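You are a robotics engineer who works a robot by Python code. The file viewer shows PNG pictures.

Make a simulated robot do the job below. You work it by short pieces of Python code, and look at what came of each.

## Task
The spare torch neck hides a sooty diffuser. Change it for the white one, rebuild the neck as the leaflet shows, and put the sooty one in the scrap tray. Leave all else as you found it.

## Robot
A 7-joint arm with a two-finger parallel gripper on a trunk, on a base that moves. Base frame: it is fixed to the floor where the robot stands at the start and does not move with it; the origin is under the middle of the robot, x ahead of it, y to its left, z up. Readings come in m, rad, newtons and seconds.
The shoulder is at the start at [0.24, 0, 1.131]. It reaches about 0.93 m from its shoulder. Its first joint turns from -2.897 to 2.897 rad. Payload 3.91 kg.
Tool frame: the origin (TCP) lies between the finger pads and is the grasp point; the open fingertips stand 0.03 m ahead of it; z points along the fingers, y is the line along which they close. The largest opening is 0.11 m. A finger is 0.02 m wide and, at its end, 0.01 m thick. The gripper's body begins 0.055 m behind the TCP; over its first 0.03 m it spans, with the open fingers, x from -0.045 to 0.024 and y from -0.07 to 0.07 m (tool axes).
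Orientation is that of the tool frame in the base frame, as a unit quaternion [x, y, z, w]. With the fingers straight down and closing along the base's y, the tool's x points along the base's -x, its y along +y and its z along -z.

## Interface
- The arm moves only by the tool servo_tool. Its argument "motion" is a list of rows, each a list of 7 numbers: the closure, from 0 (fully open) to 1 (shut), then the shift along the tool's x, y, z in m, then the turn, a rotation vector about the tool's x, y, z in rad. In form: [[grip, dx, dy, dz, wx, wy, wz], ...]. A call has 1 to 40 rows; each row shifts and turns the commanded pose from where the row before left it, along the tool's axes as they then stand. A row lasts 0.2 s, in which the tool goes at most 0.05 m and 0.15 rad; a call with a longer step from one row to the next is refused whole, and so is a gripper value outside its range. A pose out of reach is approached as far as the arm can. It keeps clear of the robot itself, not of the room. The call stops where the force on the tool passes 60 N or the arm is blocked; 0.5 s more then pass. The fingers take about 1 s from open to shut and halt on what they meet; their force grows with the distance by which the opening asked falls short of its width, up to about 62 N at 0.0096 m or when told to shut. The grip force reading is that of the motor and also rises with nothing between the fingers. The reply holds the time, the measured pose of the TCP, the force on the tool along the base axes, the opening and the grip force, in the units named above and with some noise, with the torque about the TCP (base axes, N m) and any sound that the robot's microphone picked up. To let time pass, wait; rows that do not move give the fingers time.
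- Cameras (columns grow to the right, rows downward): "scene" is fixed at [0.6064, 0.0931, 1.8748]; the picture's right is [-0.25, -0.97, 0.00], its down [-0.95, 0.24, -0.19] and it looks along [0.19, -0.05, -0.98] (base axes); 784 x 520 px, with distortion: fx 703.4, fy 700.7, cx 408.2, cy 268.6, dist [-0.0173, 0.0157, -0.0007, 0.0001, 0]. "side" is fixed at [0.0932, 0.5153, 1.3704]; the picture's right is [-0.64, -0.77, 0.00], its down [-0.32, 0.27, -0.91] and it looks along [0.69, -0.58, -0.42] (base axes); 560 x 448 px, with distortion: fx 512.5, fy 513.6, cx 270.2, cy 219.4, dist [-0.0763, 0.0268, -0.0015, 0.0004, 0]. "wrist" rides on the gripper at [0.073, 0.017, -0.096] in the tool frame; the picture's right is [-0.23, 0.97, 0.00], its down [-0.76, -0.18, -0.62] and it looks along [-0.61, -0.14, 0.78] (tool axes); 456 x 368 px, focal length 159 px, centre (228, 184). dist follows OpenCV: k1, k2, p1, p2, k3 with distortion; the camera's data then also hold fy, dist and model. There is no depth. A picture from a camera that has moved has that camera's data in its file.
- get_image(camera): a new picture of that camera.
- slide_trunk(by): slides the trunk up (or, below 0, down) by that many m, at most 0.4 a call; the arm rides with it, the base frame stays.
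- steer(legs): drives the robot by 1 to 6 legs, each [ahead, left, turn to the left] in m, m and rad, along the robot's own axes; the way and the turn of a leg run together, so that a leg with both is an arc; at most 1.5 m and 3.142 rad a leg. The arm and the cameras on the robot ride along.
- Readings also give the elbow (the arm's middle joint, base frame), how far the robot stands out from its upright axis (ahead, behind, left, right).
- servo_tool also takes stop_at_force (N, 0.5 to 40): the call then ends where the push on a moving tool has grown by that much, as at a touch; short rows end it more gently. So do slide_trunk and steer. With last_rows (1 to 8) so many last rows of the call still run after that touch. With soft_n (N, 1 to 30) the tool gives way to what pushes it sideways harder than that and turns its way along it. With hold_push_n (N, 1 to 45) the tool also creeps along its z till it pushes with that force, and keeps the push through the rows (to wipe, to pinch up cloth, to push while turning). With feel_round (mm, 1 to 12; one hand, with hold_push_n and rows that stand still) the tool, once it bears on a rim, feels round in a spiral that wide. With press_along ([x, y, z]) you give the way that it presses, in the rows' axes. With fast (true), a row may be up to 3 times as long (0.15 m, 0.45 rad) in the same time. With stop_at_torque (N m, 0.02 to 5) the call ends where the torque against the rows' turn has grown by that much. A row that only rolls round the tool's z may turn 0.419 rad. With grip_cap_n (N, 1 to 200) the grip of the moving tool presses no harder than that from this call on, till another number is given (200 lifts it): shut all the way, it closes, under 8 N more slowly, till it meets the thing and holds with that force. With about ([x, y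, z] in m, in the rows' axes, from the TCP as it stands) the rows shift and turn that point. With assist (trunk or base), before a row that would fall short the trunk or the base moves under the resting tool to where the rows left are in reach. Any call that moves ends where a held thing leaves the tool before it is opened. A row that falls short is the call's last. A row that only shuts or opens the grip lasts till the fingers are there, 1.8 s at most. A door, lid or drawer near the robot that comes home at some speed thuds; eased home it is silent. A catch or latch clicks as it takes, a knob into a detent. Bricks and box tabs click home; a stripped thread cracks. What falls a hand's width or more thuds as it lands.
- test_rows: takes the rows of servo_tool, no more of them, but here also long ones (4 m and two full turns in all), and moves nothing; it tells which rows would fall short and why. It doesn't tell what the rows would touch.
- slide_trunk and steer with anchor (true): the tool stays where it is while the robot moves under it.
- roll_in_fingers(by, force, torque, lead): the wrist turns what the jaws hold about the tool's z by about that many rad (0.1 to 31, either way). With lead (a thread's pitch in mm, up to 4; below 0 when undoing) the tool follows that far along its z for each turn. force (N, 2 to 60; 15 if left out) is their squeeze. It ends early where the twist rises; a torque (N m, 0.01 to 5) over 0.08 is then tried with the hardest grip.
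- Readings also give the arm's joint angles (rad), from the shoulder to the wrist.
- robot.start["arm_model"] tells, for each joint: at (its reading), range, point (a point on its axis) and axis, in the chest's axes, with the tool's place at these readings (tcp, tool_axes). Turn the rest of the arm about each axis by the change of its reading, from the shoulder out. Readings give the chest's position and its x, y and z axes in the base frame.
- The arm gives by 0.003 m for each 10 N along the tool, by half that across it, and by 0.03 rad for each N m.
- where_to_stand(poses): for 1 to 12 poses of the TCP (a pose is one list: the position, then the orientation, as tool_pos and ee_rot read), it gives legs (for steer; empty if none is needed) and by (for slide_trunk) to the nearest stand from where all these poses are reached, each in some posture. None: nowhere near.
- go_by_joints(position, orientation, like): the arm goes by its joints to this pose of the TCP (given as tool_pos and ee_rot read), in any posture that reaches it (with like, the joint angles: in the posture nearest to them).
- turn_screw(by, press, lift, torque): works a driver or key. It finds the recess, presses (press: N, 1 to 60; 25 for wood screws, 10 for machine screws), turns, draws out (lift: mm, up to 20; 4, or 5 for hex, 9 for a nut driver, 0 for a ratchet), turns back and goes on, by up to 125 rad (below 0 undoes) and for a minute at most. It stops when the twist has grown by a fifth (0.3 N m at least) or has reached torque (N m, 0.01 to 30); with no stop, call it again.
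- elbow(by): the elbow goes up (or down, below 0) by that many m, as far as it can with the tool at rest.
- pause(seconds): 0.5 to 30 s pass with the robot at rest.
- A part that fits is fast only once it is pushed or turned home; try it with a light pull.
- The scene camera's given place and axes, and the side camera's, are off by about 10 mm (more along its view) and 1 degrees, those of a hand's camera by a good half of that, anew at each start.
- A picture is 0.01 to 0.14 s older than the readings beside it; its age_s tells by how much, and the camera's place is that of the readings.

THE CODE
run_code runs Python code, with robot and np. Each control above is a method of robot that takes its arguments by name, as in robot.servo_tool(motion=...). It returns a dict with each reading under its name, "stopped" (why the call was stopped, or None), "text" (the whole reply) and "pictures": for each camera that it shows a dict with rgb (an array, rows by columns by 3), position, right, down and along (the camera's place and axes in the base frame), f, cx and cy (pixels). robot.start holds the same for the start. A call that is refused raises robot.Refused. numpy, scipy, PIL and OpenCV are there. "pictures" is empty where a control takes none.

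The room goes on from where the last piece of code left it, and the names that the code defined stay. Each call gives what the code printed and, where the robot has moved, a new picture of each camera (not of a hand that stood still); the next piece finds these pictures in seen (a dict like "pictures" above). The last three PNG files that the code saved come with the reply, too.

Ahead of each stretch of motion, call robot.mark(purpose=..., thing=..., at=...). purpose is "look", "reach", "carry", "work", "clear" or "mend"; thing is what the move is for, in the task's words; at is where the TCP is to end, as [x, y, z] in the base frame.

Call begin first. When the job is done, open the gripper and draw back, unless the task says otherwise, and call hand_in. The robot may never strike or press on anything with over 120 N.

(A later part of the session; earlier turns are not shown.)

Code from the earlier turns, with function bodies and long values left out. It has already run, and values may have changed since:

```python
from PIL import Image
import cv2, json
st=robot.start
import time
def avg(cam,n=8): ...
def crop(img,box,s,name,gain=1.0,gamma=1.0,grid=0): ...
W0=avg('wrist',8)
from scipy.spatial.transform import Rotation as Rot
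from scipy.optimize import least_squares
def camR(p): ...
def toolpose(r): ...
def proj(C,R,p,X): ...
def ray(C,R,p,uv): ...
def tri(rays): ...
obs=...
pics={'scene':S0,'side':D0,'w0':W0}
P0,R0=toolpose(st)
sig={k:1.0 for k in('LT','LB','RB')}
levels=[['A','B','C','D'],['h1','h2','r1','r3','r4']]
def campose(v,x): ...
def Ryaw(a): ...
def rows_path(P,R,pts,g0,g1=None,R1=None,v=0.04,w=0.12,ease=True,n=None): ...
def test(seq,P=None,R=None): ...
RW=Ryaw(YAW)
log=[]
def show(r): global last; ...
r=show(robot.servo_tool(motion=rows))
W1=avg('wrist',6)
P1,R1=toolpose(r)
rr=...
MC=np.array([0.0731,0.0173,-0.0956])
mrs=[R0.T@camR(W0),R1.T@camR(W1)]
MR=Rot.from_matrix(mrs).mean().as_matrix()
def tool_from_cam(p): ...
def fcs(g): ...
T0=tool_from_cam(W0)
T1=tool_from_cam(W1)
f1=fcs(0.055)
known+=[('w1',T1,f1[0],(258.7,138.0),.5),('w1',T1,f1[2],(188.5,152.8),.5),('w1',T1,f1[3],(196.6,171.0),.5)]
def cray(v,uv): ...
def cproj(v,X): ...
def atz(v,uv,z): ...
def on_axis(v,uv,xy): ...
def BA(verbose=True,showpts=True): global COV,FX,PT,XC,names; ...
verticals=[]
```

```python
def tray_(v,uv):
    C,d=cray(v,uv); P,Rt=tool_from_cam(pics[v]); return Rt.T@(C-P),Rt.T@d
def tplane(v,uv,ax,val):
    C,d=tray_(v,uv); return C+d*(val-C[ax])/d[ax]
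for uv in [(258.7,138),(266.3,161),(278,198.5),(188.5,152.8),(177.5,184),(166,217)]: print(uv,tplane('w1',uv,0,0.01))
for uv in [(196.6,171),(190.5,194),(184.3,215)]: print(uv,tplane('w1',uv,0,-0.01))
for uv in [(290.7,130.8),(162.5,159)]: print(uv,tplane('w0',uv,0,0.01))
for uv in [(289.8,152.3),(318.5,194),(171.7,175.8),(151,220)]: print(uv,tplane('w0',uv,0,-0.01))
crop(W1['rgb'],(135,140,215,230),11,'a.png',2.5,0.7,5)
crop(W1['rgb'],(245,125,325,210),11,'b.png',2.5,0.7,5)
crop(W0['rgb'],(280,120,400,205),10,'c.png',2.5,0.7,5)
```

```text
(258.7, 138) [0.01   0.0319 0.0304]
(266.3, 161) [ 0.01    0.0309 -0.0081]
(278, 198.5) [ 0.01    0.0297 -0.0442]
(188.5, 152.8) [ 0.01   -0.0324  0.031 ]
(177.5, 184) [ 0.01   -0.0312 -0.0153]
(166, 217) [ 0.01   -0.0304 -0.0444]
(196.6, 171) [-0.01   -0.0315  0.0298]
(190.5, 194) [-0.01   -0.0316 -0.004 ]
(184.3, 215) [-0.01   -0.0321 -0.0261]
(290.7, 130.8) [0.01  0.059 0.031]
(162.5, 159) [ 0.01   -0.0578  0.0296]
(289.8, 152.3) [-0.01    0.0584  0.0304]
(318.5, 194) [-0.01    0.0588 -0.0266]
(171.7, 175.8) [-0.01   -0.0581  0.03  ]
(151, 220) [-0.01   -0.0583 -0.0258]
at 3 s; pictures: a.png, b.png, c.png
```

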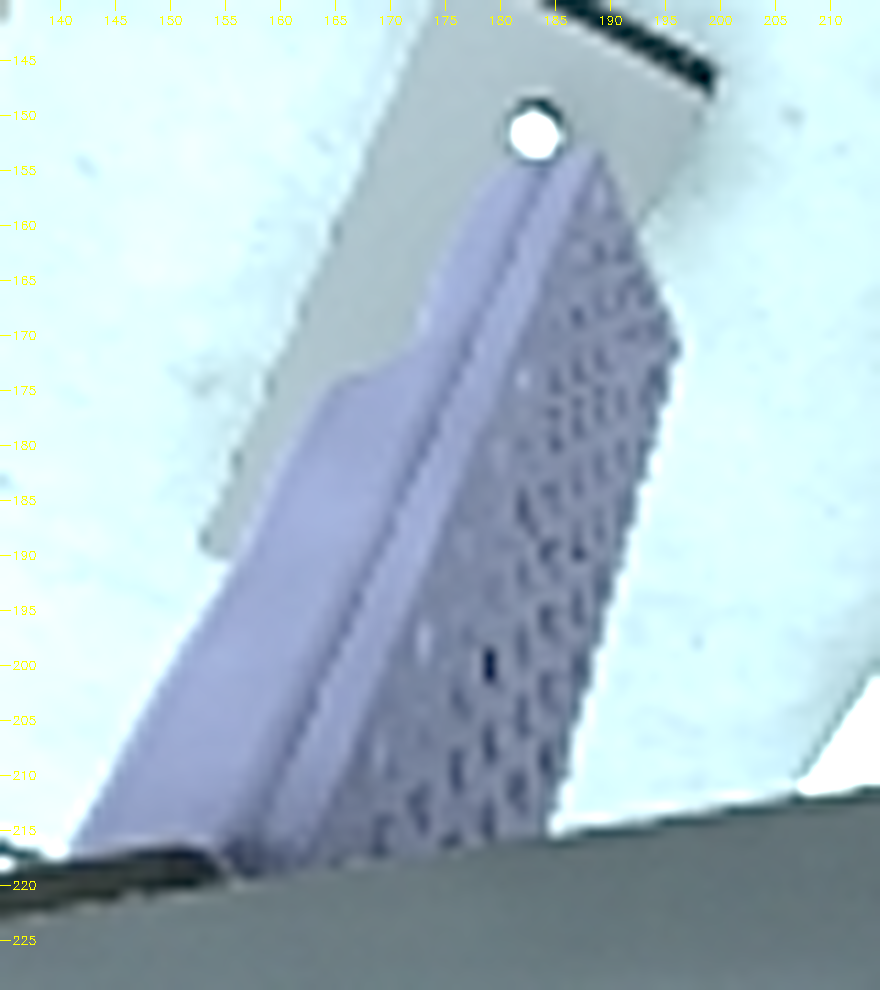

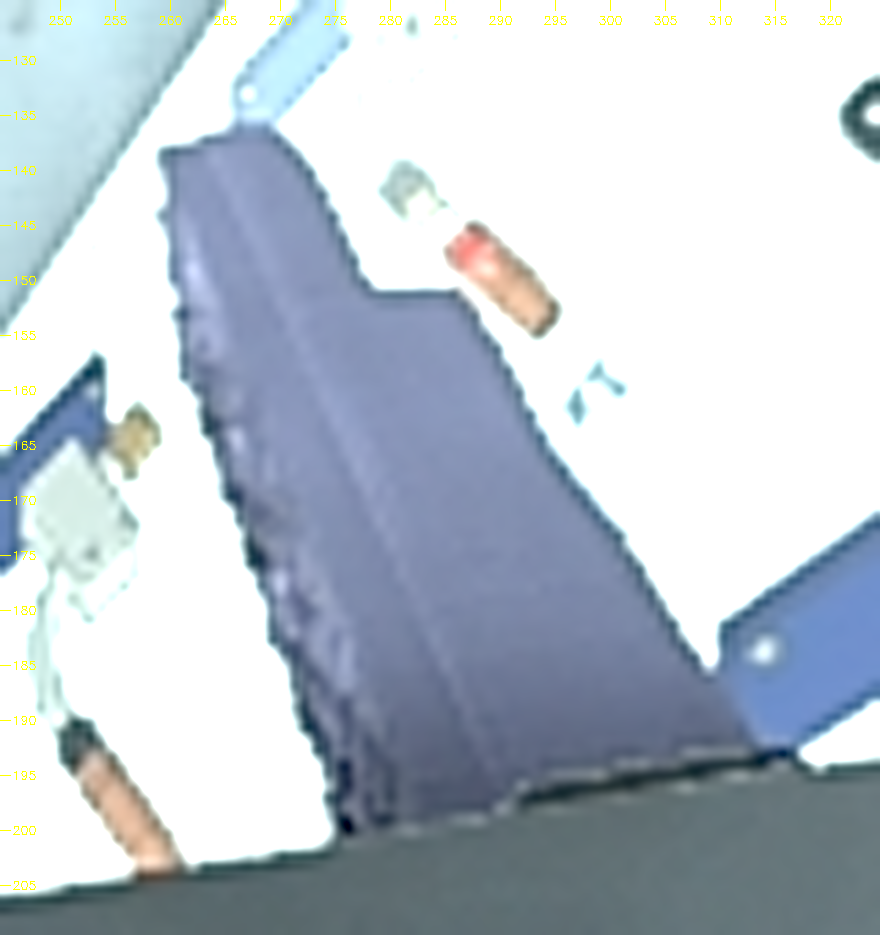

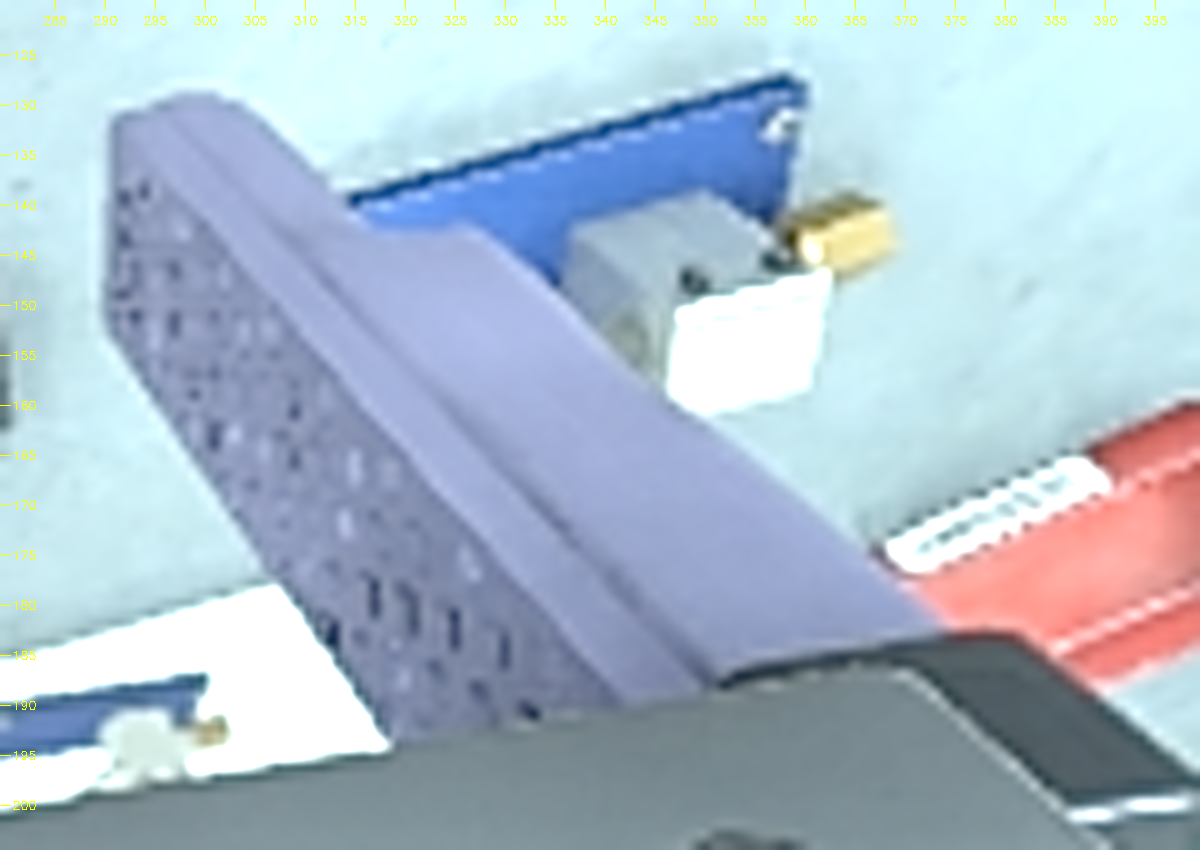

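```python
def wshot(name,n=4):
    p=avg('wrist',n); pics[name]=p
    global mrs,MR
    mrs.append(Rot.from_quat(last['ee_rot']).as_matrix().T@camR(p)); MR=Rot.from_matrix(mrs).mean().as_matrix()
    P,Rt=tool_from_cam(p); print(name,'tool by cam',P,'rot err vs RW',Rot.from_matrix(Rt@RW.T).as_rotvec())
    return p
CP,CR=np.array([0.6998,0.049,1.12]),RW.copy()   # commanded pose, as I keep it
G=0.5
def go(pts,g1=None,R1=None,pre=[],post=[],v=0.04,w=0.12,n=None,ease=True,**kw):
    global CP,CR,G
    g1=G if g1 is None else g1
    rows=rows_path(CP,CR,pts,G,g1,R1,v=v,w=w,n=n,ease=ease)
    r=show(robot.servo_tool(motion=pre+rows+post,**kw))
    CP=np.array(pts[-1],float); CR=CR if R1 is None else R1; G=g1
    if post: G=post[-1][0]
    if r['stopped']: print('STOPPED',r['stopped'])
    return r
robot.mark(purpose='reach',thing='nozzle',at=[0.697,0.056,1.015])
go([[0.697,0.056,1.05]],g1=0.58,v=0.025)
W2=wshot('w2')
crop(W2['rgb'],(160,90,310,225),8,'a.png',1.6,0.8,10)
crop(W2['rgb'],(150,0,330,150),7,'b.png',1.2,0.8,10)
print(cproj('w2',PT['noz']))
```

```text
t: 4.5
tool_pos: [0.6987, 0.0557, 1.0509]
ee_rot: [0.346, 0.938, 0.001, 0.0]
wrist_force: [0.1, -0.7, 0.9]
wrist_torque: [0.0, 0.0, -0.02]
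finger_gap: 0.047
grip_force: 0.1
joint angles: [-1.087, 1.751, 1.374, 1.894, -1.803, -1.696, -0.133]
elbow: [0.4346, 0.2962, 1.2022]
joints allow a turn about the tool's z of: [3.142, -2.967]
trunk travel left (down, up): [-0.646, 0.036]
robot x, y, heading: [-0.0006, 0.0004, -0.003]
stands out: [0.753, 0.34, 0.366, 0.34]
chest position: [0.1418, 0.0011, 1.1309]
chest axes: [[1.0, 0.0, 0.0], [0.0, 1.0, 0.0001], [0.0, -0.0001, 1.0]]
w2 tool by cam [0.6969 0.0548 1.05  ] rot err vs RW [ 0.0018 -0.0015 -0.0071]
[[225.9592 175.5301]]
at 5 s; pictures: scene, wrist, side, a.png, b.png
```

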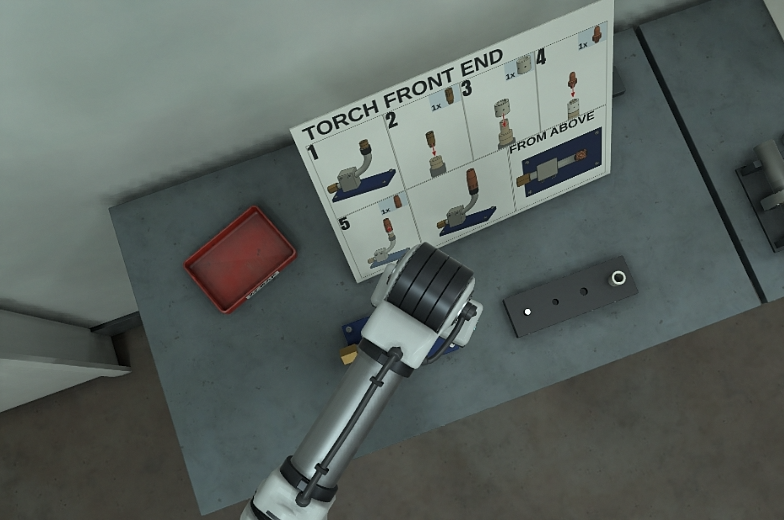

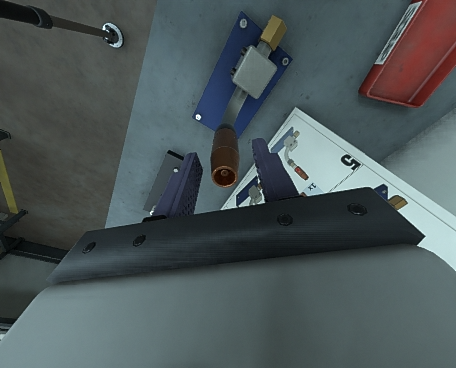

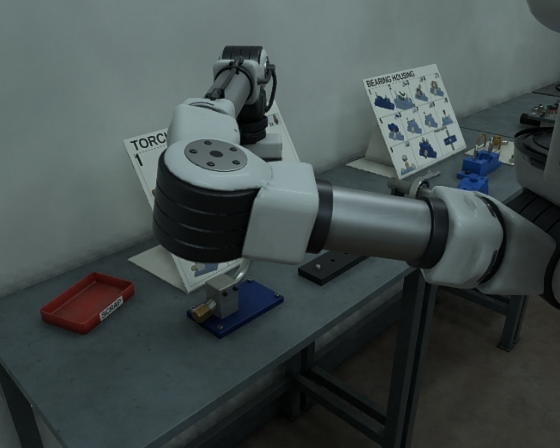

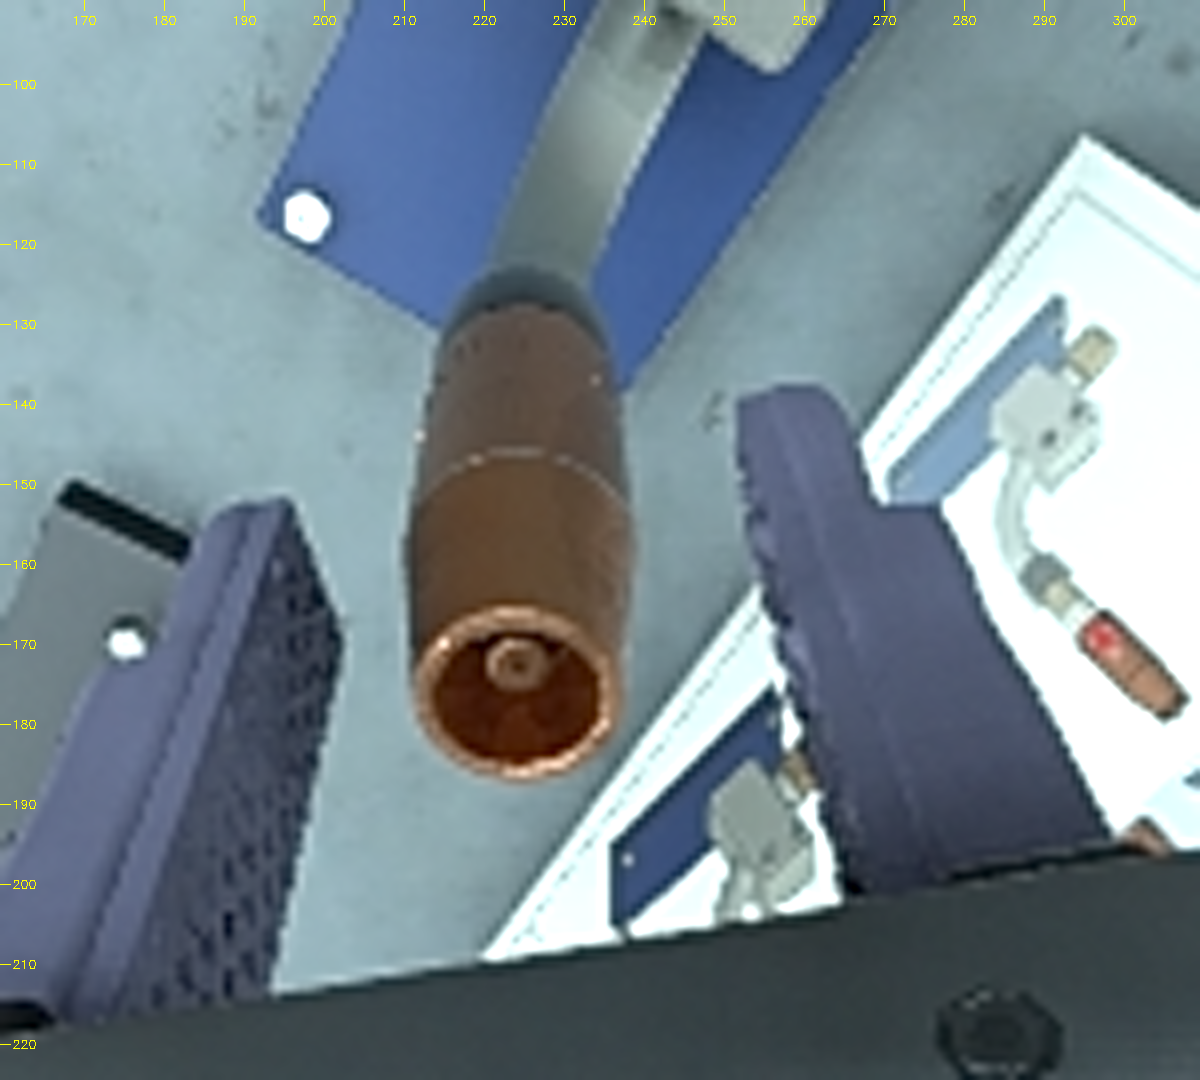

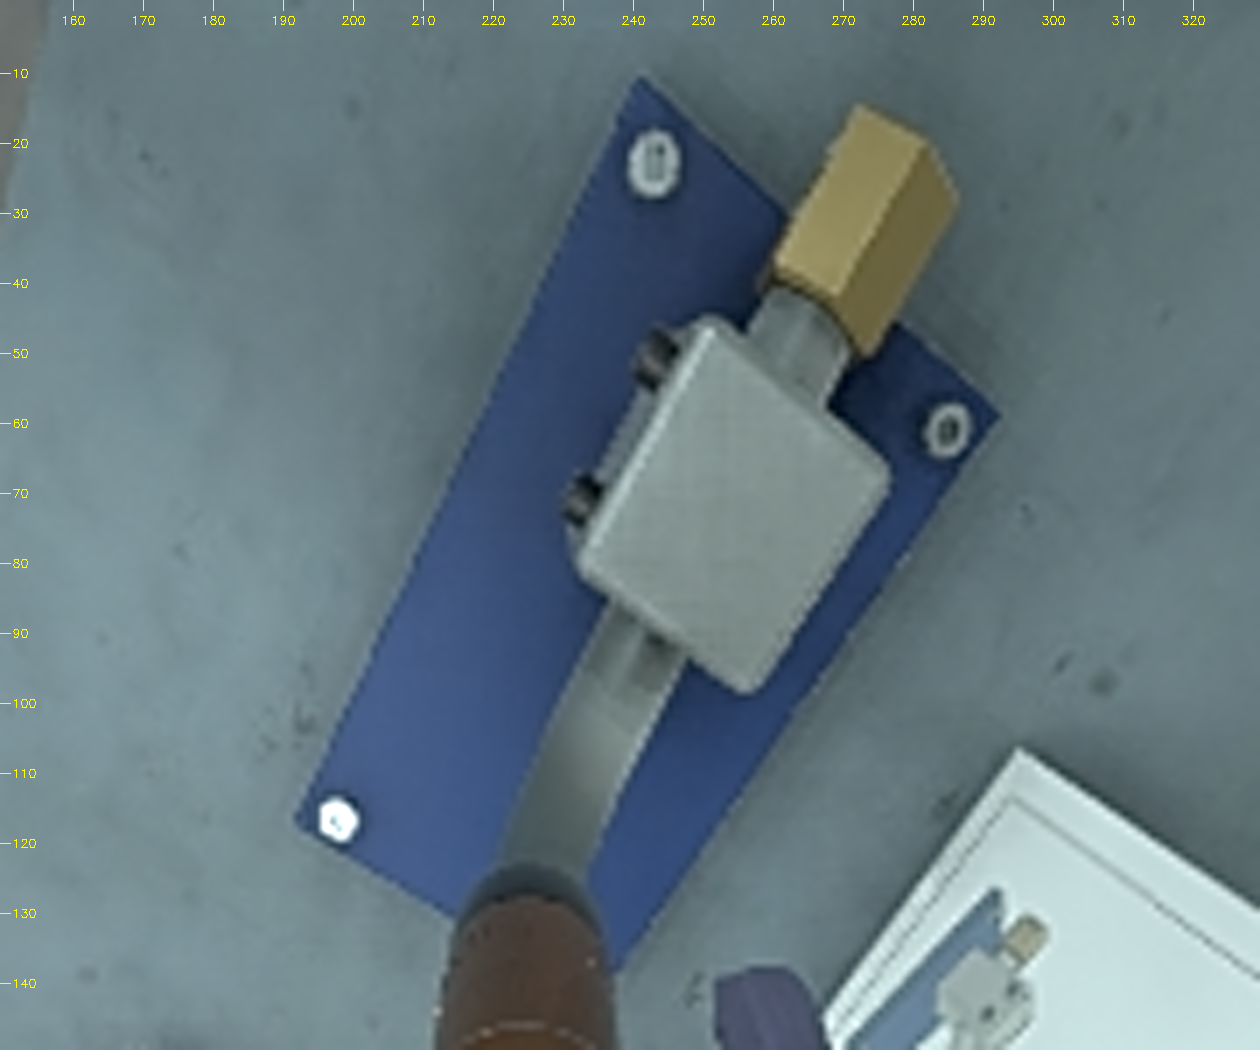

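```python
rad={'noz':0.010,'dif':0.010}
TH=np.linspace(0,2*np.pi,48,endpoint=False); CIRC=np.c_[np.cos(TH),np.sin(TH),0*TH]
def projk(C,R,p,k,X):
    if k in rad:
        u=proj(C,R,p,X+rad[k]*CIRC); return u.mean(0)*0+(u.max(0)+u.min(0))/2
    return proj(C,R,p,X)[0]
def BA(verbose=True,showpts=True):
    global XC,PT,COV,names,FX
    names=sorted({k for v in obs for k in obs[v] if sum(k in obs[u] for u in obs)>=2})
    n0=18+3*len(names)
    x0=np.zeros(n0+3)
    for j,k in enumerate(names):
        x0[18+3*j:21+3*j]=tri([(pics[c]['position'],ray(pics[c]['position'],camR(pics[c]),pics[c],obs[c][k])) for c in obs if k in obs[c]])[0]
    ps=np.array([.007,.007,.012,.012,.012,.012]*2+[.004,.004,.007,.007,.007,.007])
    def f(x,lab=None):
        out=[x[:18]/ps,x[n0:n0+3]/np.array([.0005,.001,.001])]; pt={k:x[18+3*j:21+3*j] for j,k in enumerate(names)}
        for v in obs:
            C,R=campose(v,x); ks=[k for k in obs[v] if k in pt]
            if not ks: continue
            u=proj(C,R,pics[v],np.array([pt[k] for k in ks]))
            for i,k in enumerate(ks):
                if k in rad: u[i]=projk(C,R,pics[v],k,pt[k])
            e=u-np.array([obs[v][k] for k in ks])
            out.append((e/np.array([sig.get(k,0.3) for k in ks])[:,None]/vsig.get(v,1)).ravel())
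            if lab is not None: lab+= [(v,k,ee) for k,ee in zip(ks,e)]
        for v,_,q,uv,s in known:
            P,Rt=tool_from_cam(pics[v if v.startswith('w') else 'w0'])
            C,R=campose(v,x); e=proj(C,R,pics[v],P+Rt@(q+np.sign(q)*x[n0:n0+3]))[0]-uv; out.append(e/s)
            if lab is not None: lab.append((v,str(q),e))
        for L in levels:
            z=np.array([pt[k][2] for k in L if k in pt]); out.append((z-z.mean())/0.0003)
        for a,b in verticals:
            if a in pt and b in pt: out.append((pt[a]-pt[b])[:2]/0.0002)
        return np.concatenate(out)
    s=least_squares(f,x0,x_scale=0.01,loss='soft_l1',f_scale=2)
    XC=s.x; PT={k:XC[18+3*j:21+3*j] for j,k in enumerate(names)}; FX=XC[n0:n0+3]
    COV=np.linalg.inv(s.jac.T@s.jac); sd=np.sqrt(np.diag(COV))
    if verbose:
        print('cost',s.cost,'finger',FX,sd[n0:n0+3]); print(XC[:18].reshape(3,6)); print(sd[12:18])
        for j,k in enumerate(names):
            if showpts is True or k in showpts: print(k,PT[k],sd[18+3*j:21+3*j])
        lab=[]; f(XC,lab); print([(v,k,e.round(1).tolist()) for v,k,e in lab if np.abs(e).max()>0.6])
vsig={'w1':1.5}
known=[k for k in known if k[0]!='w1']
f2=fcs(0.0465)
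known+=[('w2',None,f2[0],(251.5,139.5),.5),('w2',None,f2[2],(195.6,151.6),.5),('w2',None,f2[3],(202.6,169.8),.5)]
obs['w2']=dict(noz=(224.3,176.2),D=(243.0,22.7),A=(284.9,61.0),C=(197.8,116.7),peg=(175.2,169.8),r4=(166.3,152.0),LB=(295.0,106.0))
BA()
def overlay(v,box,s,name,circs=[],pts=[],gain=1.5,gamma=0.8,grid=5):
    a=crop(pics[v]['rgb'],box,s,None,gain,gamma,grid)
    T=lambda u:((u-np.array(box[:2])+0.5)*s)
    for X,r_ in circs:
        for u in T(cproj(v,np.array(X)+r_*CIRC)): cv2.circle(a,(int(u[0]),int(u[1])),1,(0,255,0),-1)
    for X in pts:
        u=T(cproj(v,X))[0]; cv2.drawMarker(a,(int(u[0]),int(u[1])),(255,0,255),0,10,1)
    Image.fromarray(a).save(name)
n_=PT['noz']
overlay('w2',(190,115,270,195),13,'a.png',[(n_,0.01),(n_-[0,0,0.027],0.012),(n_-[0,0,0.072],0.012)],[n_])
```

```text
cost 18.02677209340943 finger [-0.0003  0.0011  0.0002] [0.0002 0.0004 0.001 ]
[[-0.0078  0.0016 -0.0046 -0.0083  0.005   0.0133]
 [ 0.0066  0.0005 -0.0103 -0.0101 -0.0057  0.0031]
 [ 0.001   0.0056  0.0041  0.0012  0.0072 -0.0059]]
[0.0003 0.0007 0.0014 0.0023 0.0015 0.0023]
A [0.7246 0.1564 0.8642] [0.0006 0.0007 0.0018]
B [0.7365 0.0251 0.8641] [0.0006 0.0008 0.0018]
C [0.6648 0.0183 0.8642] [0.0005 0.0008 0.0018]
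D [0.6529 0.1499 0.8642] [0.0006 0.0007 0.0018]
LB [0.7903 0.1282 0.8478] [0.0015 0.0011 0.0032]
LT [0.9379 0.1507 1.1119] [0.002  0.0013 0.0028]
RB [ 0.8538 -0.2867  0.8532] [0.0021 0.0024 0.0042]
dif [ 0.6936 -0.2381  0.8837] [0.0009 0.001  0.0019]
h1 [ 0.6854 -0.1445  0.8634] [0.0007 0.0008 0.0017]
h2 [ 0.6892 -0.1893  0.8634] [0.0008 0.0009 0.0017]
noz [0.6975 0.0532 1.0495] [0.0005 0.0006 0.0016]
peg [ 0.6811 -0.0994  0.8709] [0.0006 0.0008 0.0017]
r1 [ 0.7085 -0.0723  0.8633] [0.0009 0.0009 0.0017]
r3 [ 0.6665 -0.2663  0.8634] [0.0011 0.0012 0.0017]
r4 [ 0.6493 -0.0773  0.8633] [0.0007 0.0009 0.0017]
[('scene', 'LB', [-0.7, 0.0]), ('w0', 'r4', [0.7, -0.3]), ('w1', 'noz', [-0.7, 0.2]), ('w1', 'A', [-0.6, 0.1]), ('w1', 'r3', [0.2, 0.6]), ('w1', 'LB', [-1.0, 0.2]), ('w0', '[ 0.01  -0.055  0.03 ]', [-0.4, -0.6])]
at 5 s; pictures: a.png
```

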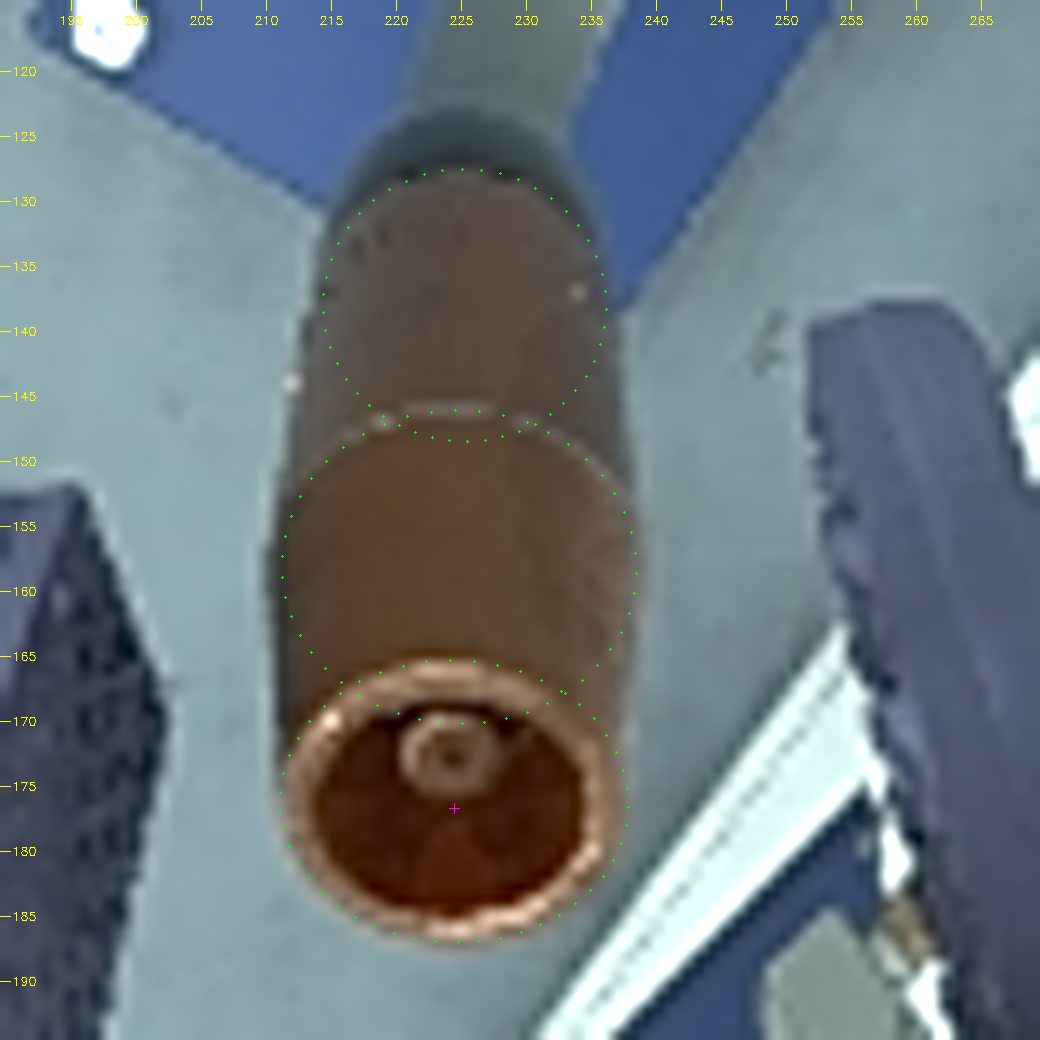

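```python
def sync(pr=True):
    global CP,CR
    p=robot.get_image(camera='wrist')['pictures']['wrist']; P,Rt=tool_from_cam(p)
    if pr: print('cam-tool',P,'minus cmd',(P-CP)*1000,'rot',Rot.from_matrix(Rt@CR.T).as_rotvec())
    CP,CR=P,Rt
    return P,Rt
def still(g,n=1): return [[g,0,0,0,0,0,0]]*n
def ftool(r=None):
    r=last if r is None else r; Rt=Rot.from_quat(r['ee_rot']).as_matrix()
    return Rt.T@np.array(r['wrist_force']),Rt.T@np.array(r['wrist_torque'])
sync()
NX=np.array([0.6975,0.0532])
robot.mark(purpose='reach',thing='nozzle',at=[*NX,1.012])
go([[*NX,1.012]],g1=0.68,R1=RW,v=0.02,post=still(1.0,1)+still(1.0,3),grip_cap_n=30)
sync(); print(ftool())
W3=wshot('w3'); crop(W3['rgb'],(170,110,300,225),9,'a.png',1.6,0.8,10)
```

```text
cam-tool [0.6969 0.0548 1.05  ] minus cmd [-0.1107 -1.1877 -0.0419] rot [ 0.0018 -0.0015 -0.0071]
t: 7.4
tool_pos: [0.7, 0.0531, 1.0139]
ee_rot: [0.342, 0.94, -0.002, 0.001]
wrist_force: [0.6, -1.0, 0.0]
mean force: [-0.87, -0.81, 0.15]
wrist_torque: [0.02, -0.02, -0.04]
finger_gap: 0.0247
grip_force: 30.4
joint angles: [-1.091, 1.705, 1.436, 1.922, -1.744, -1.646, -0.15]
elbow: [0.4343, 0.2974, 1.1834]
joints allow a turn about the tool's z of: [3.142, -2.967]
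trunk travel left (down, up): [-0.646, 0.036]
robot x, y, heading: [-0.0006, 0.0004, -0.003]
stands out: [0.754, 0.34, 0.368, 0.34]
chest position: [0.1418, 0.0012, 1.1314]
chest axes: [[1.0, 0.0, 0.0], [0.0, 1.0, 0.0], [0.0, 0.0, 1.0]]
cam-tool [0.6992 0.0516 1.0135] minus cmd [ 1.7137 -1.6312  1.481 ] rot [-0.0044 -0.0004 -0.0017]
(array([-1.1023, -0.3806,  0.0047]), array([-0.028 , -0.0023,  0.0401]))
w3 tool by cam [0.6992 0.0516 1.0135] rot err vs RW [-0.0044 -0.0004 -0.0012]
at 7 s; pictures: scene, wrist, side, a.png
```

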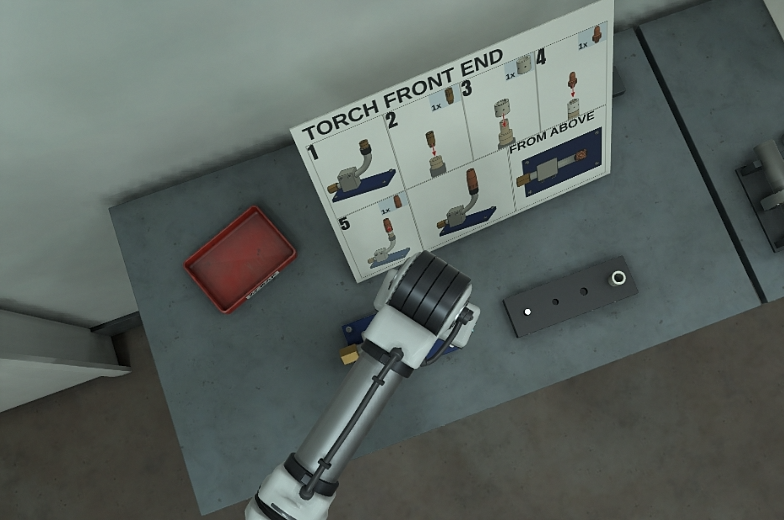

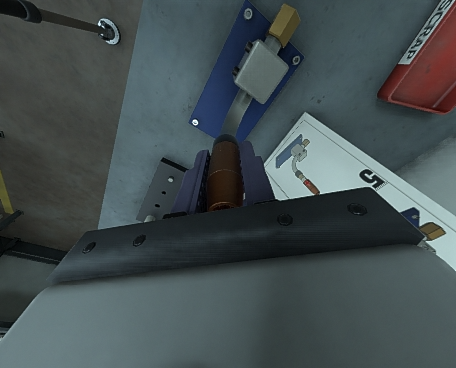

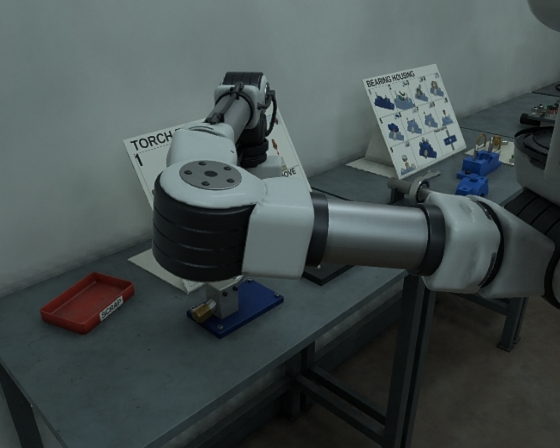

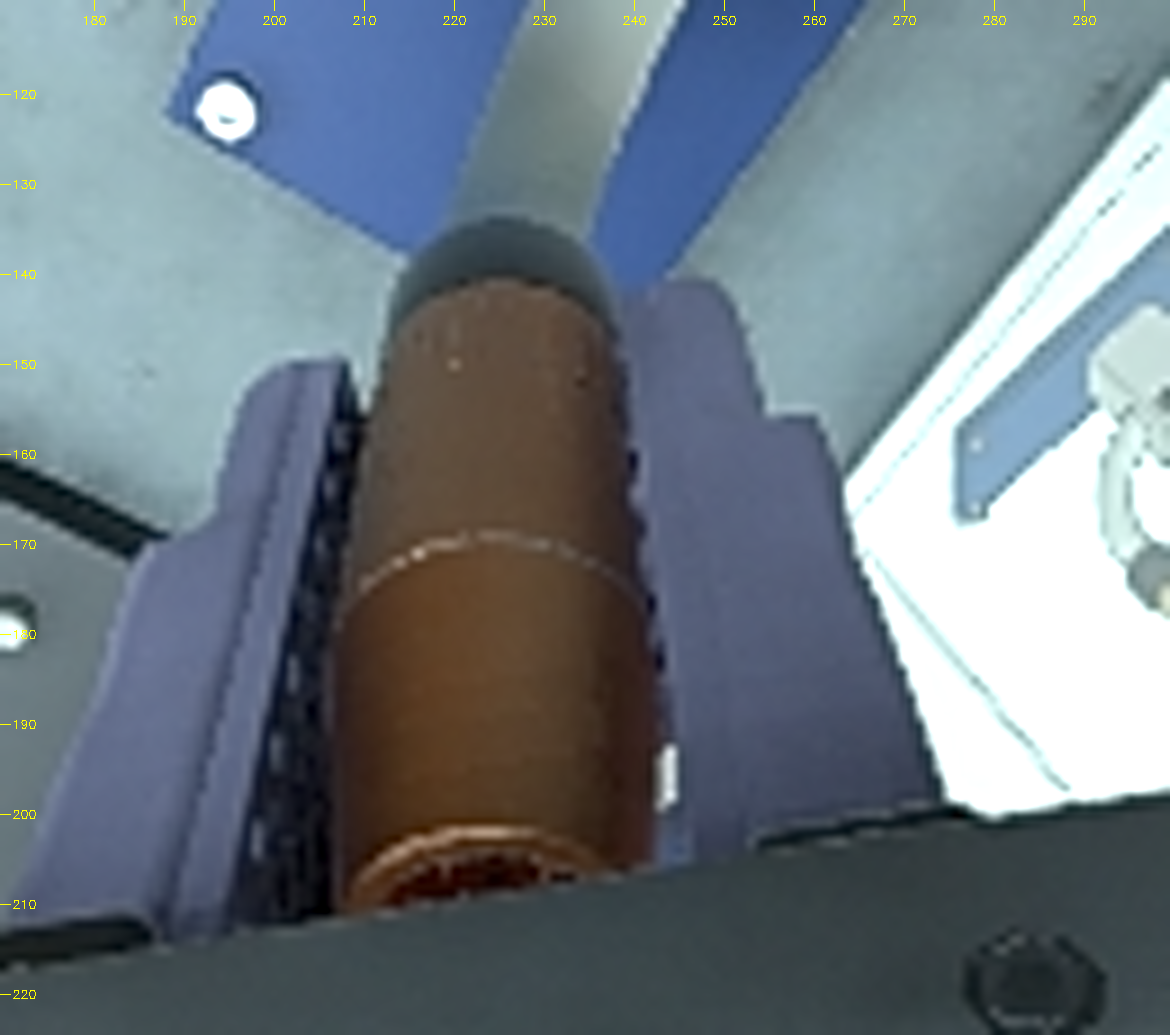

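```python
AM=st['arm_model']
def fk(qj):
    Rr=np.eye(3); t=np.zeros(3)
    for a0,a,pt,ax in zip(AM['at'],qj,AM['point'],AM['axis']):
        ax=np.array(ax)/np.linalg.norm(ax); Ri=Rot.from_rotvec(ax*(a-a0)).as_matrix(); ti=np.array(pt)-Ri@pt
        t=Rr@ti+t; Rr=Rr@Ri
    return Rr@AM['tcp']+t+np.array([0.141,0.0005,1.131]), Rr@np.array(AM['tool_axes']).T
for rr,v in zip([st]+log,['w0','w1','w2','w3']):
    Pf,Rf=fk(rr['joint angles']); Pc,Rc=tool_from_cam(pics[v]); Pr,Rr=toolpose(rr)
    print(v,'fk',Pf,'cam-fk',(Pc-Pf)*1e3,'read-fk',(Pr-Pf)*1e3,Rot.from_matrix(Rc@Rf.T).as_rotvec(),Rot.from_matrix(Rr@Rf.T).as_rotvec())
overlay('w3',(140,0,320,225),5.5,'a.png',[(n_,0.01),(n_-[0,0,0.027],0.0123),(n_-[0,0,0.072],0.0123)],[PT[k] for k in ('A','C','D','peg','h1','r4','LB','dif')],grid=10)
overlay('w3',(140,110,260,225),9,'b.png',[(n_,0.01),(n_-[0,0,0.027],0.0123),(n_-[0,0,0.072],0.0123)],[PT[k] for k in ('A','C','D','peg','h1','r4','LB','dif')],grid=10)
overlay('w3',(230,0,320,125),9,'c.png',[],[PT[k] for k in ('A','C','D','peg','h1','r4','LB','dif')],grid=10)
```

```text
w0 fk [ 0.4699 -0.2021  1.2297] cam-fk [-1.6103 -0.56   -1.1109] read-fk [-1.849  -0.7047 -0.8922] [-0.0013  0.0009  0.0008] [0.0004 0.0003 0.0027]
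w1 fk [0.7022 0.0495 1.1215] cam-fk [-2.4866 -0.3439 -2.3595] read-fk [-2.3074 -0.8649 -0.6433] [ 0.0002  0.0001 -0.0016] [-0.0007  0.001  -0.0029]
w2 fk [0.6997 0.0549 1.0506] cam-fk [-2.7341 -0.076  -0.6862] read-fk [-0.9554  0.7924  0.253 ] [0.0003 0.001  0.0016] [ 0.0004  0.0018 -0.0004]
w3 fk [0.7003 0.0541 1.0134] cam-fk [-1.0579 -2.5229  0.1014] read-fk [-0.3036 -1.0112  0.5179] [-0.0013  0.0019 -0.0023] [-0.0014  0.0018 -0.0009]
at 7 s; pictures: a.png, b.png, c.png
```

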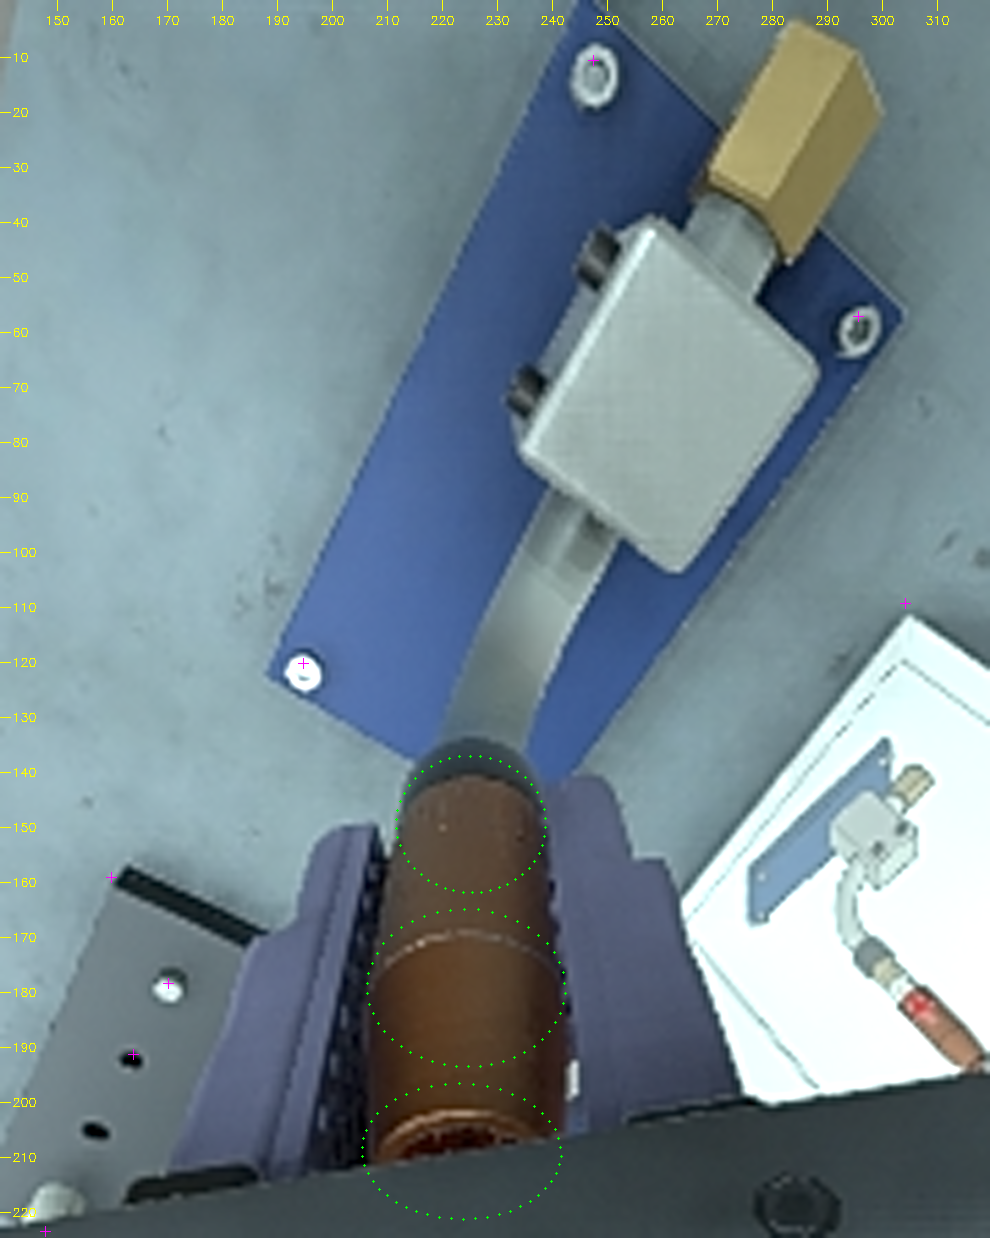

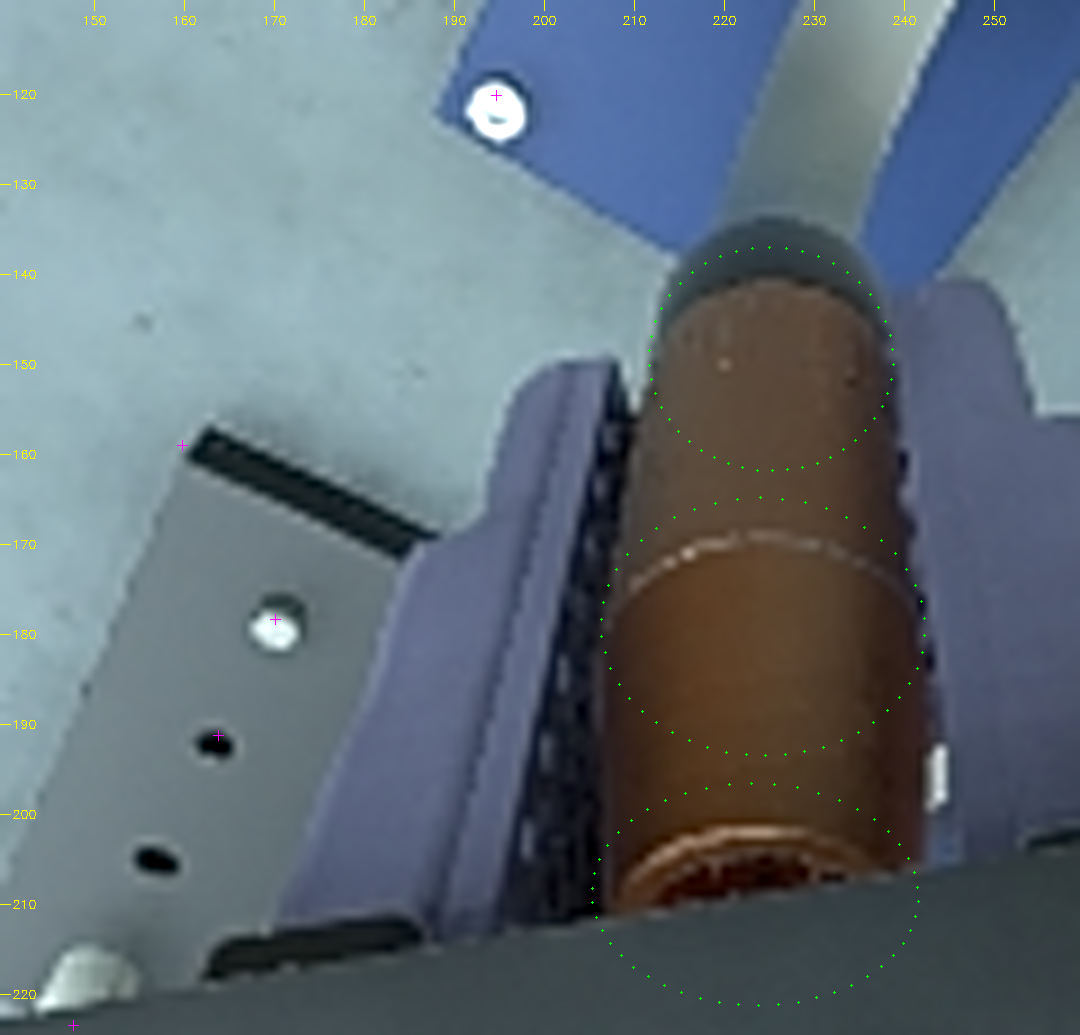

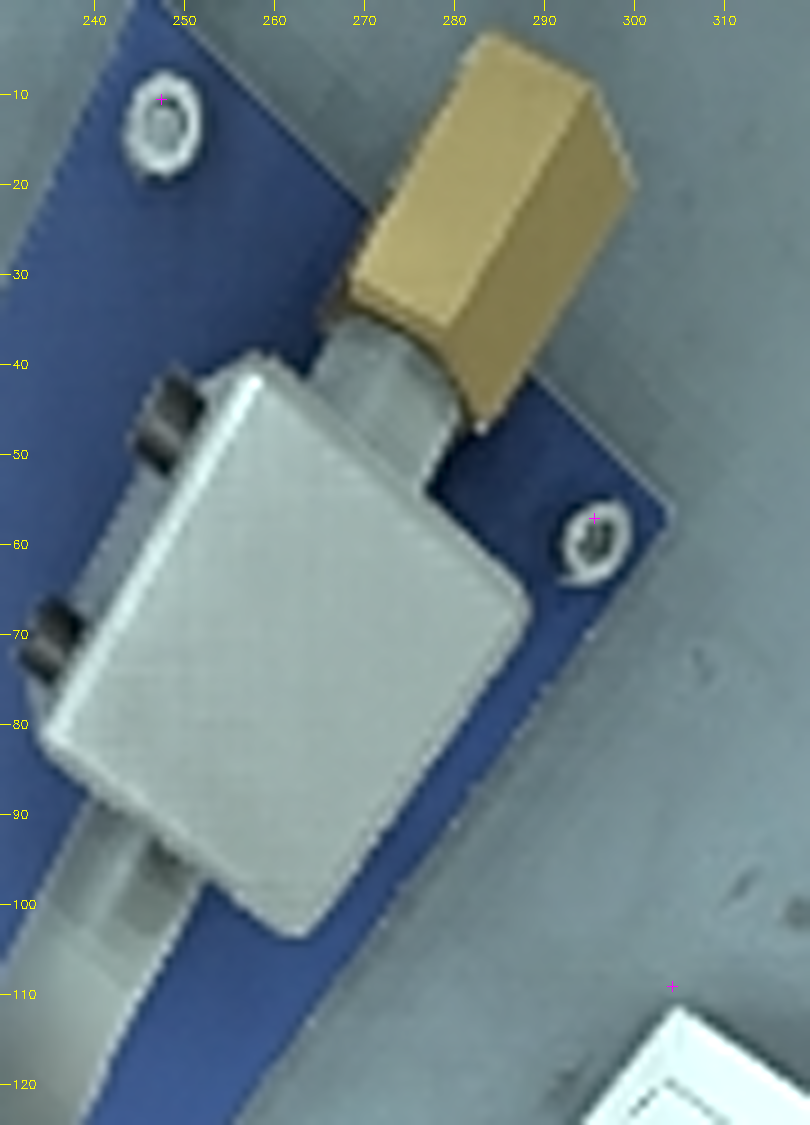

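```python
from scipy.sparse import lil_matrix
reads={'w0':st,'w1':log[0],'w2':log[1],'w3':log[2]}
def prior_pose(v):
    Pf,Rf=fk(reads[v]['joint angles']); Pc,Rc=tool_from_cam(pics[v]); Pr,Rr=toolpose(reads[v])
    return (Pf,Rf),((Pc+Pr)/2,Rot.from_matrix([Rc,Rr]).mean().as_matrix())
VP={}; rv2m=lambda w: cv2.Rodrigues(np.asarray(w,float))[0]; m2rv=lambda M: cv2.Rodrigues(np.ascontiguousarray(M))[0].ravel()
def mount(x=None):
    d=(XC if x is None else x)[12:18]; return MC+MR@d[:3], MR@rv2m(d[3:])
def campose(v,x=None,vp=None):
    x=XC if x is None else x; p=pics[v]
    if v.startswith('w'):
        P,Rt=(VP if vp is None else vp)[v]; c,Rm=mount(x); return P+Rt@c,Rt@Rm
    i=0 if v.startswith('scene') else 1
    d=x[6*i:6*i+6]; R=camR(p); return p['position']+R@d[:3], R@rv2m(d[3:])
onaxis=[]   # (view, point name, axes) : the point lies on the tool's y=0 plane
def BA(verbose=True,showpts=True):
    global XC,PT,COV,names,FX,VP,FB
    names=sorted({k for v in obs for k in obs[v] if sum(k in obs[u] for u in obs)>=2 or any(k in pr for pr in verticals)})
    wv=[v for v in obs if v.startswith('w')]; pri={v:prior_pose(v) for v in wv}
    n0=18+3*len(names); n1=n0+9
    x0=np.zeros(n1+6*len(wv)); x0[:18]=XC[:18]
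    for v in wv: VP.setdefault(v,pri[v][1])
    for j,k in enumerate(names):
        x0[18+3*j:21+3*j]=PT[k] if k in PT else tri([cray(c,obs[c][k]) for c in obs if k in obs[c]])[0]
    ps=np.array([.007,.007,.012,.012,.012,.012]*2+[.004,.004,.007,.007,.007,.007])
    def vps(x): return {v:(pri[v][1][0]+x[n1+6*i:n1+6*i+3], rv2m(x[n1+6*i+3:n1+6*i+6])@pri[v][1][1]) for i,v in enumerate(wv)}
    def f(x,lab=None):
        out=[x[:18]/ps,x[n0:n0+3]/np.array([.0005,.001,.001]),x[n0+3:n0+9]/0.003]; pt={k:x[18+3*j:21+3*j] for j,k in enumerate(names)}
        vp=vps(x)
        for i,v in enumerate(wv):
            d=x[n1+6*i:n1+6*i+6]; s_=vsig.get(v,1)
            out.append(d/np.array([.0006]*3+[.0012]*3)/s_)
            Pf,Rf=pri[v][0]
            out.append((vp[v][0]-Pf-x[n0+3:n0+6])/0.0005/s_); out.append((m2rv(vp[v][1]@Rf.T)-x[n0+6:n0+9])/0.0012/s_)
        for v in obs:
            C,R=campose(v,x,vp); ks=[k for k in obs[v] if k in pt]
            if not ks: continue
            u=proj(C,R,pics[v],np.array([pt[k] for k in ks]))
            for i,k in enumerate(ks):
                if k in rad: u[i]=projk(C,R,pics[v],k,pt[k])
            e=u-np.array([obs[v][k] for k in ks])
            out.append((e/np.array([sig.get(k,0.25) for k in ks])[:,None]).ravel())
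            if lab is not None: lab+= [(v,k,ee) for k,ee in zip(ks,e)]
        for v,_,q,uv,s in known:
            P,Rt=vp[v if v.startswith('w') else 'w0']
            C,R=campose(v,x,vp); e=proj(C,R,pics[v],P+Rt@(q+np.sign(q)*x[n0:n0+3]))[0]-uv; out.append(e/s)
            if lab is not None: lab.append((v,str(q),e))
        for L in levels:
            z=np.array([pt[k][2] for k in L if k in pt]); out.append((z-z.mean())/0.0003)
        for a,b in verticals:
            out.append((pt[a]-pt[b])[:2]/0.0002)
        for v,k in onaxis:
            P,Rt=vp[v]; X=np.array([*pt[k][:2],P[2]-0.015]); out.append([(Rt.T@(X-P))[1]/0.0003])
        return np.concatenate(out)
    s=least_squares(f,x0,x_scale=0.01,loss='soft_l1',f_scale=2,xtol=1e-6,ftol=1e-5)
    XC=s.x; PT={k:XC[18+3*j:21+3*j].copy() for j,k in enumerate(names)}; FX=XC[n0:n0+3]; FB=XC[n0+3:n0+9]; VP=vps(XC)
    COV=np.linalg.inv(s.jac.T@s.jac); sd=np.sqrt(np.diag(COV))
    if verbose:
        print('cost',round(s.cost,1),'finger',FX,'fkbias',FB); print('mount',XC[12:18],sd[12:18])
        for j,k in enumerate(names):
            if showpts is True or k in showpts: print(k,PT[k],sd[18+3*j:21+3*j])
        for v in wv[-2:]: print(v,VP[v][0],m2rv(VP[v][1]@RW.T))
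        lab=[]; f(XC,lab); print([(v,k,e.round(1).tolist()) for v,k,e in lab if np.abs(e).max()>0.6])
def tray_(v,uv):
    C,d=cray(v,uv); P,Rt=VP[v]; return Rt.T@(C-P),Rt.T@d
obs['w3']=dict(D=(247.6,13.4),A=(295.9,59.8),C=(194.8,121.8),peg=(170.1,179.6),h1=(163.4,192.1),h2=(156.8,205.1),r4=(160.0,160.0),LB=(305,111))
f3=fcs(0.0247); known+=[('w3',None,f3[2],(207.8,149.2),.5)]
onaxis=[('w3','noz')]
t0=time.time(); BA(); print(time.time()-t0)
n_=PT['noz']; P,Rt=VP['w3']; print('nozzle in tool',Rt.T@(n_-P))
overlay('w3',(140,110,260,225),9,'b.png',[(n_,0.01),(n_-[0,0,0.027],0.0123),(n_-[0,0,0.072],0.0123)],[PT[k] for k in ('A','C','D','peg','h1','r4','LB','dif')],grid=10)
```

```text
cost 24.5 finger [-0.0003  0.0011  0.0002] fkbias [-0.0015 -0.0007 -0.0005 -0.0005  0.0011  0.    ]
mount [ 0.0011  0.0056  0.0041  0.0008  0.0063 -0.0024] [0.0003 0.0007 0.0013 0.0024 0.0018 0.0022]
A [0.7265 0.1563 0.8651] [0.0007 0.0008 0.0017]
B [0.7376 0.0248 0.8649] [0.0007 0.0008 0.0017]
C [0.666  0.0183 0.865 ] [0.0006 0.0008 0.0017]
D [0.6545 0.15   0.865 ] [0.0007 0.0008 0.0017]
LB [0.7921 0.1281 0.8493] [0.0015 0.001  0.0031]
LT [0.9396 0.1494 1.113 ] [0.002  0.0014 0.0027]
RB [ 0.8533 -0.2876  0.8542] [0.0021 0.0025 0.0041]
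dif [ 0.6934 -0.2382  0.8846] [0.0009 0.001  0.0018]
h1 [ 0.6855 -0.1446  0.8643] [0.0007 0.0008 0.0017]
h2 [ 0.6892 -0.1893  0.8644] [0.0008 0.0009 0.0017]
noz [0.6987 0.0531 1.0501] [0.0006 0.0006 0.0015]
peg [ 0.6817 -0.0995  0.8716] [0.0006 0.0008 0.0016]
r1 [ 0.7091 -0.0725  0.8642] [0.0009 0.001  0.0017]
r3 [ 0.666  -0.2662  0.8643] [0.0011 0.0012 0.0017]
r4 [ 0.6501 -0.0771  0.8642] [0.0008 0.0009 0.0017]
w2 [0.6982 0.0548 1.0506] [ 0.0015 -0.0013 -0.0076]
w3 [0.699  0.053  1.0132] [-0.0041 -0.0007  0.0006]
[('scene', 'LB', [-1.0, 0.0]), ('side', 'LT', [-0.6, -0.1]), ('w0', 'r4', [0.7, -0.2]), ('w3', 'LB', [-0.6, 0.0])]
2.4990715980529785
nozzle in tool [ 0.0001 -0.0002 -0.037 ]
at 7 s; pictures: b.png
```

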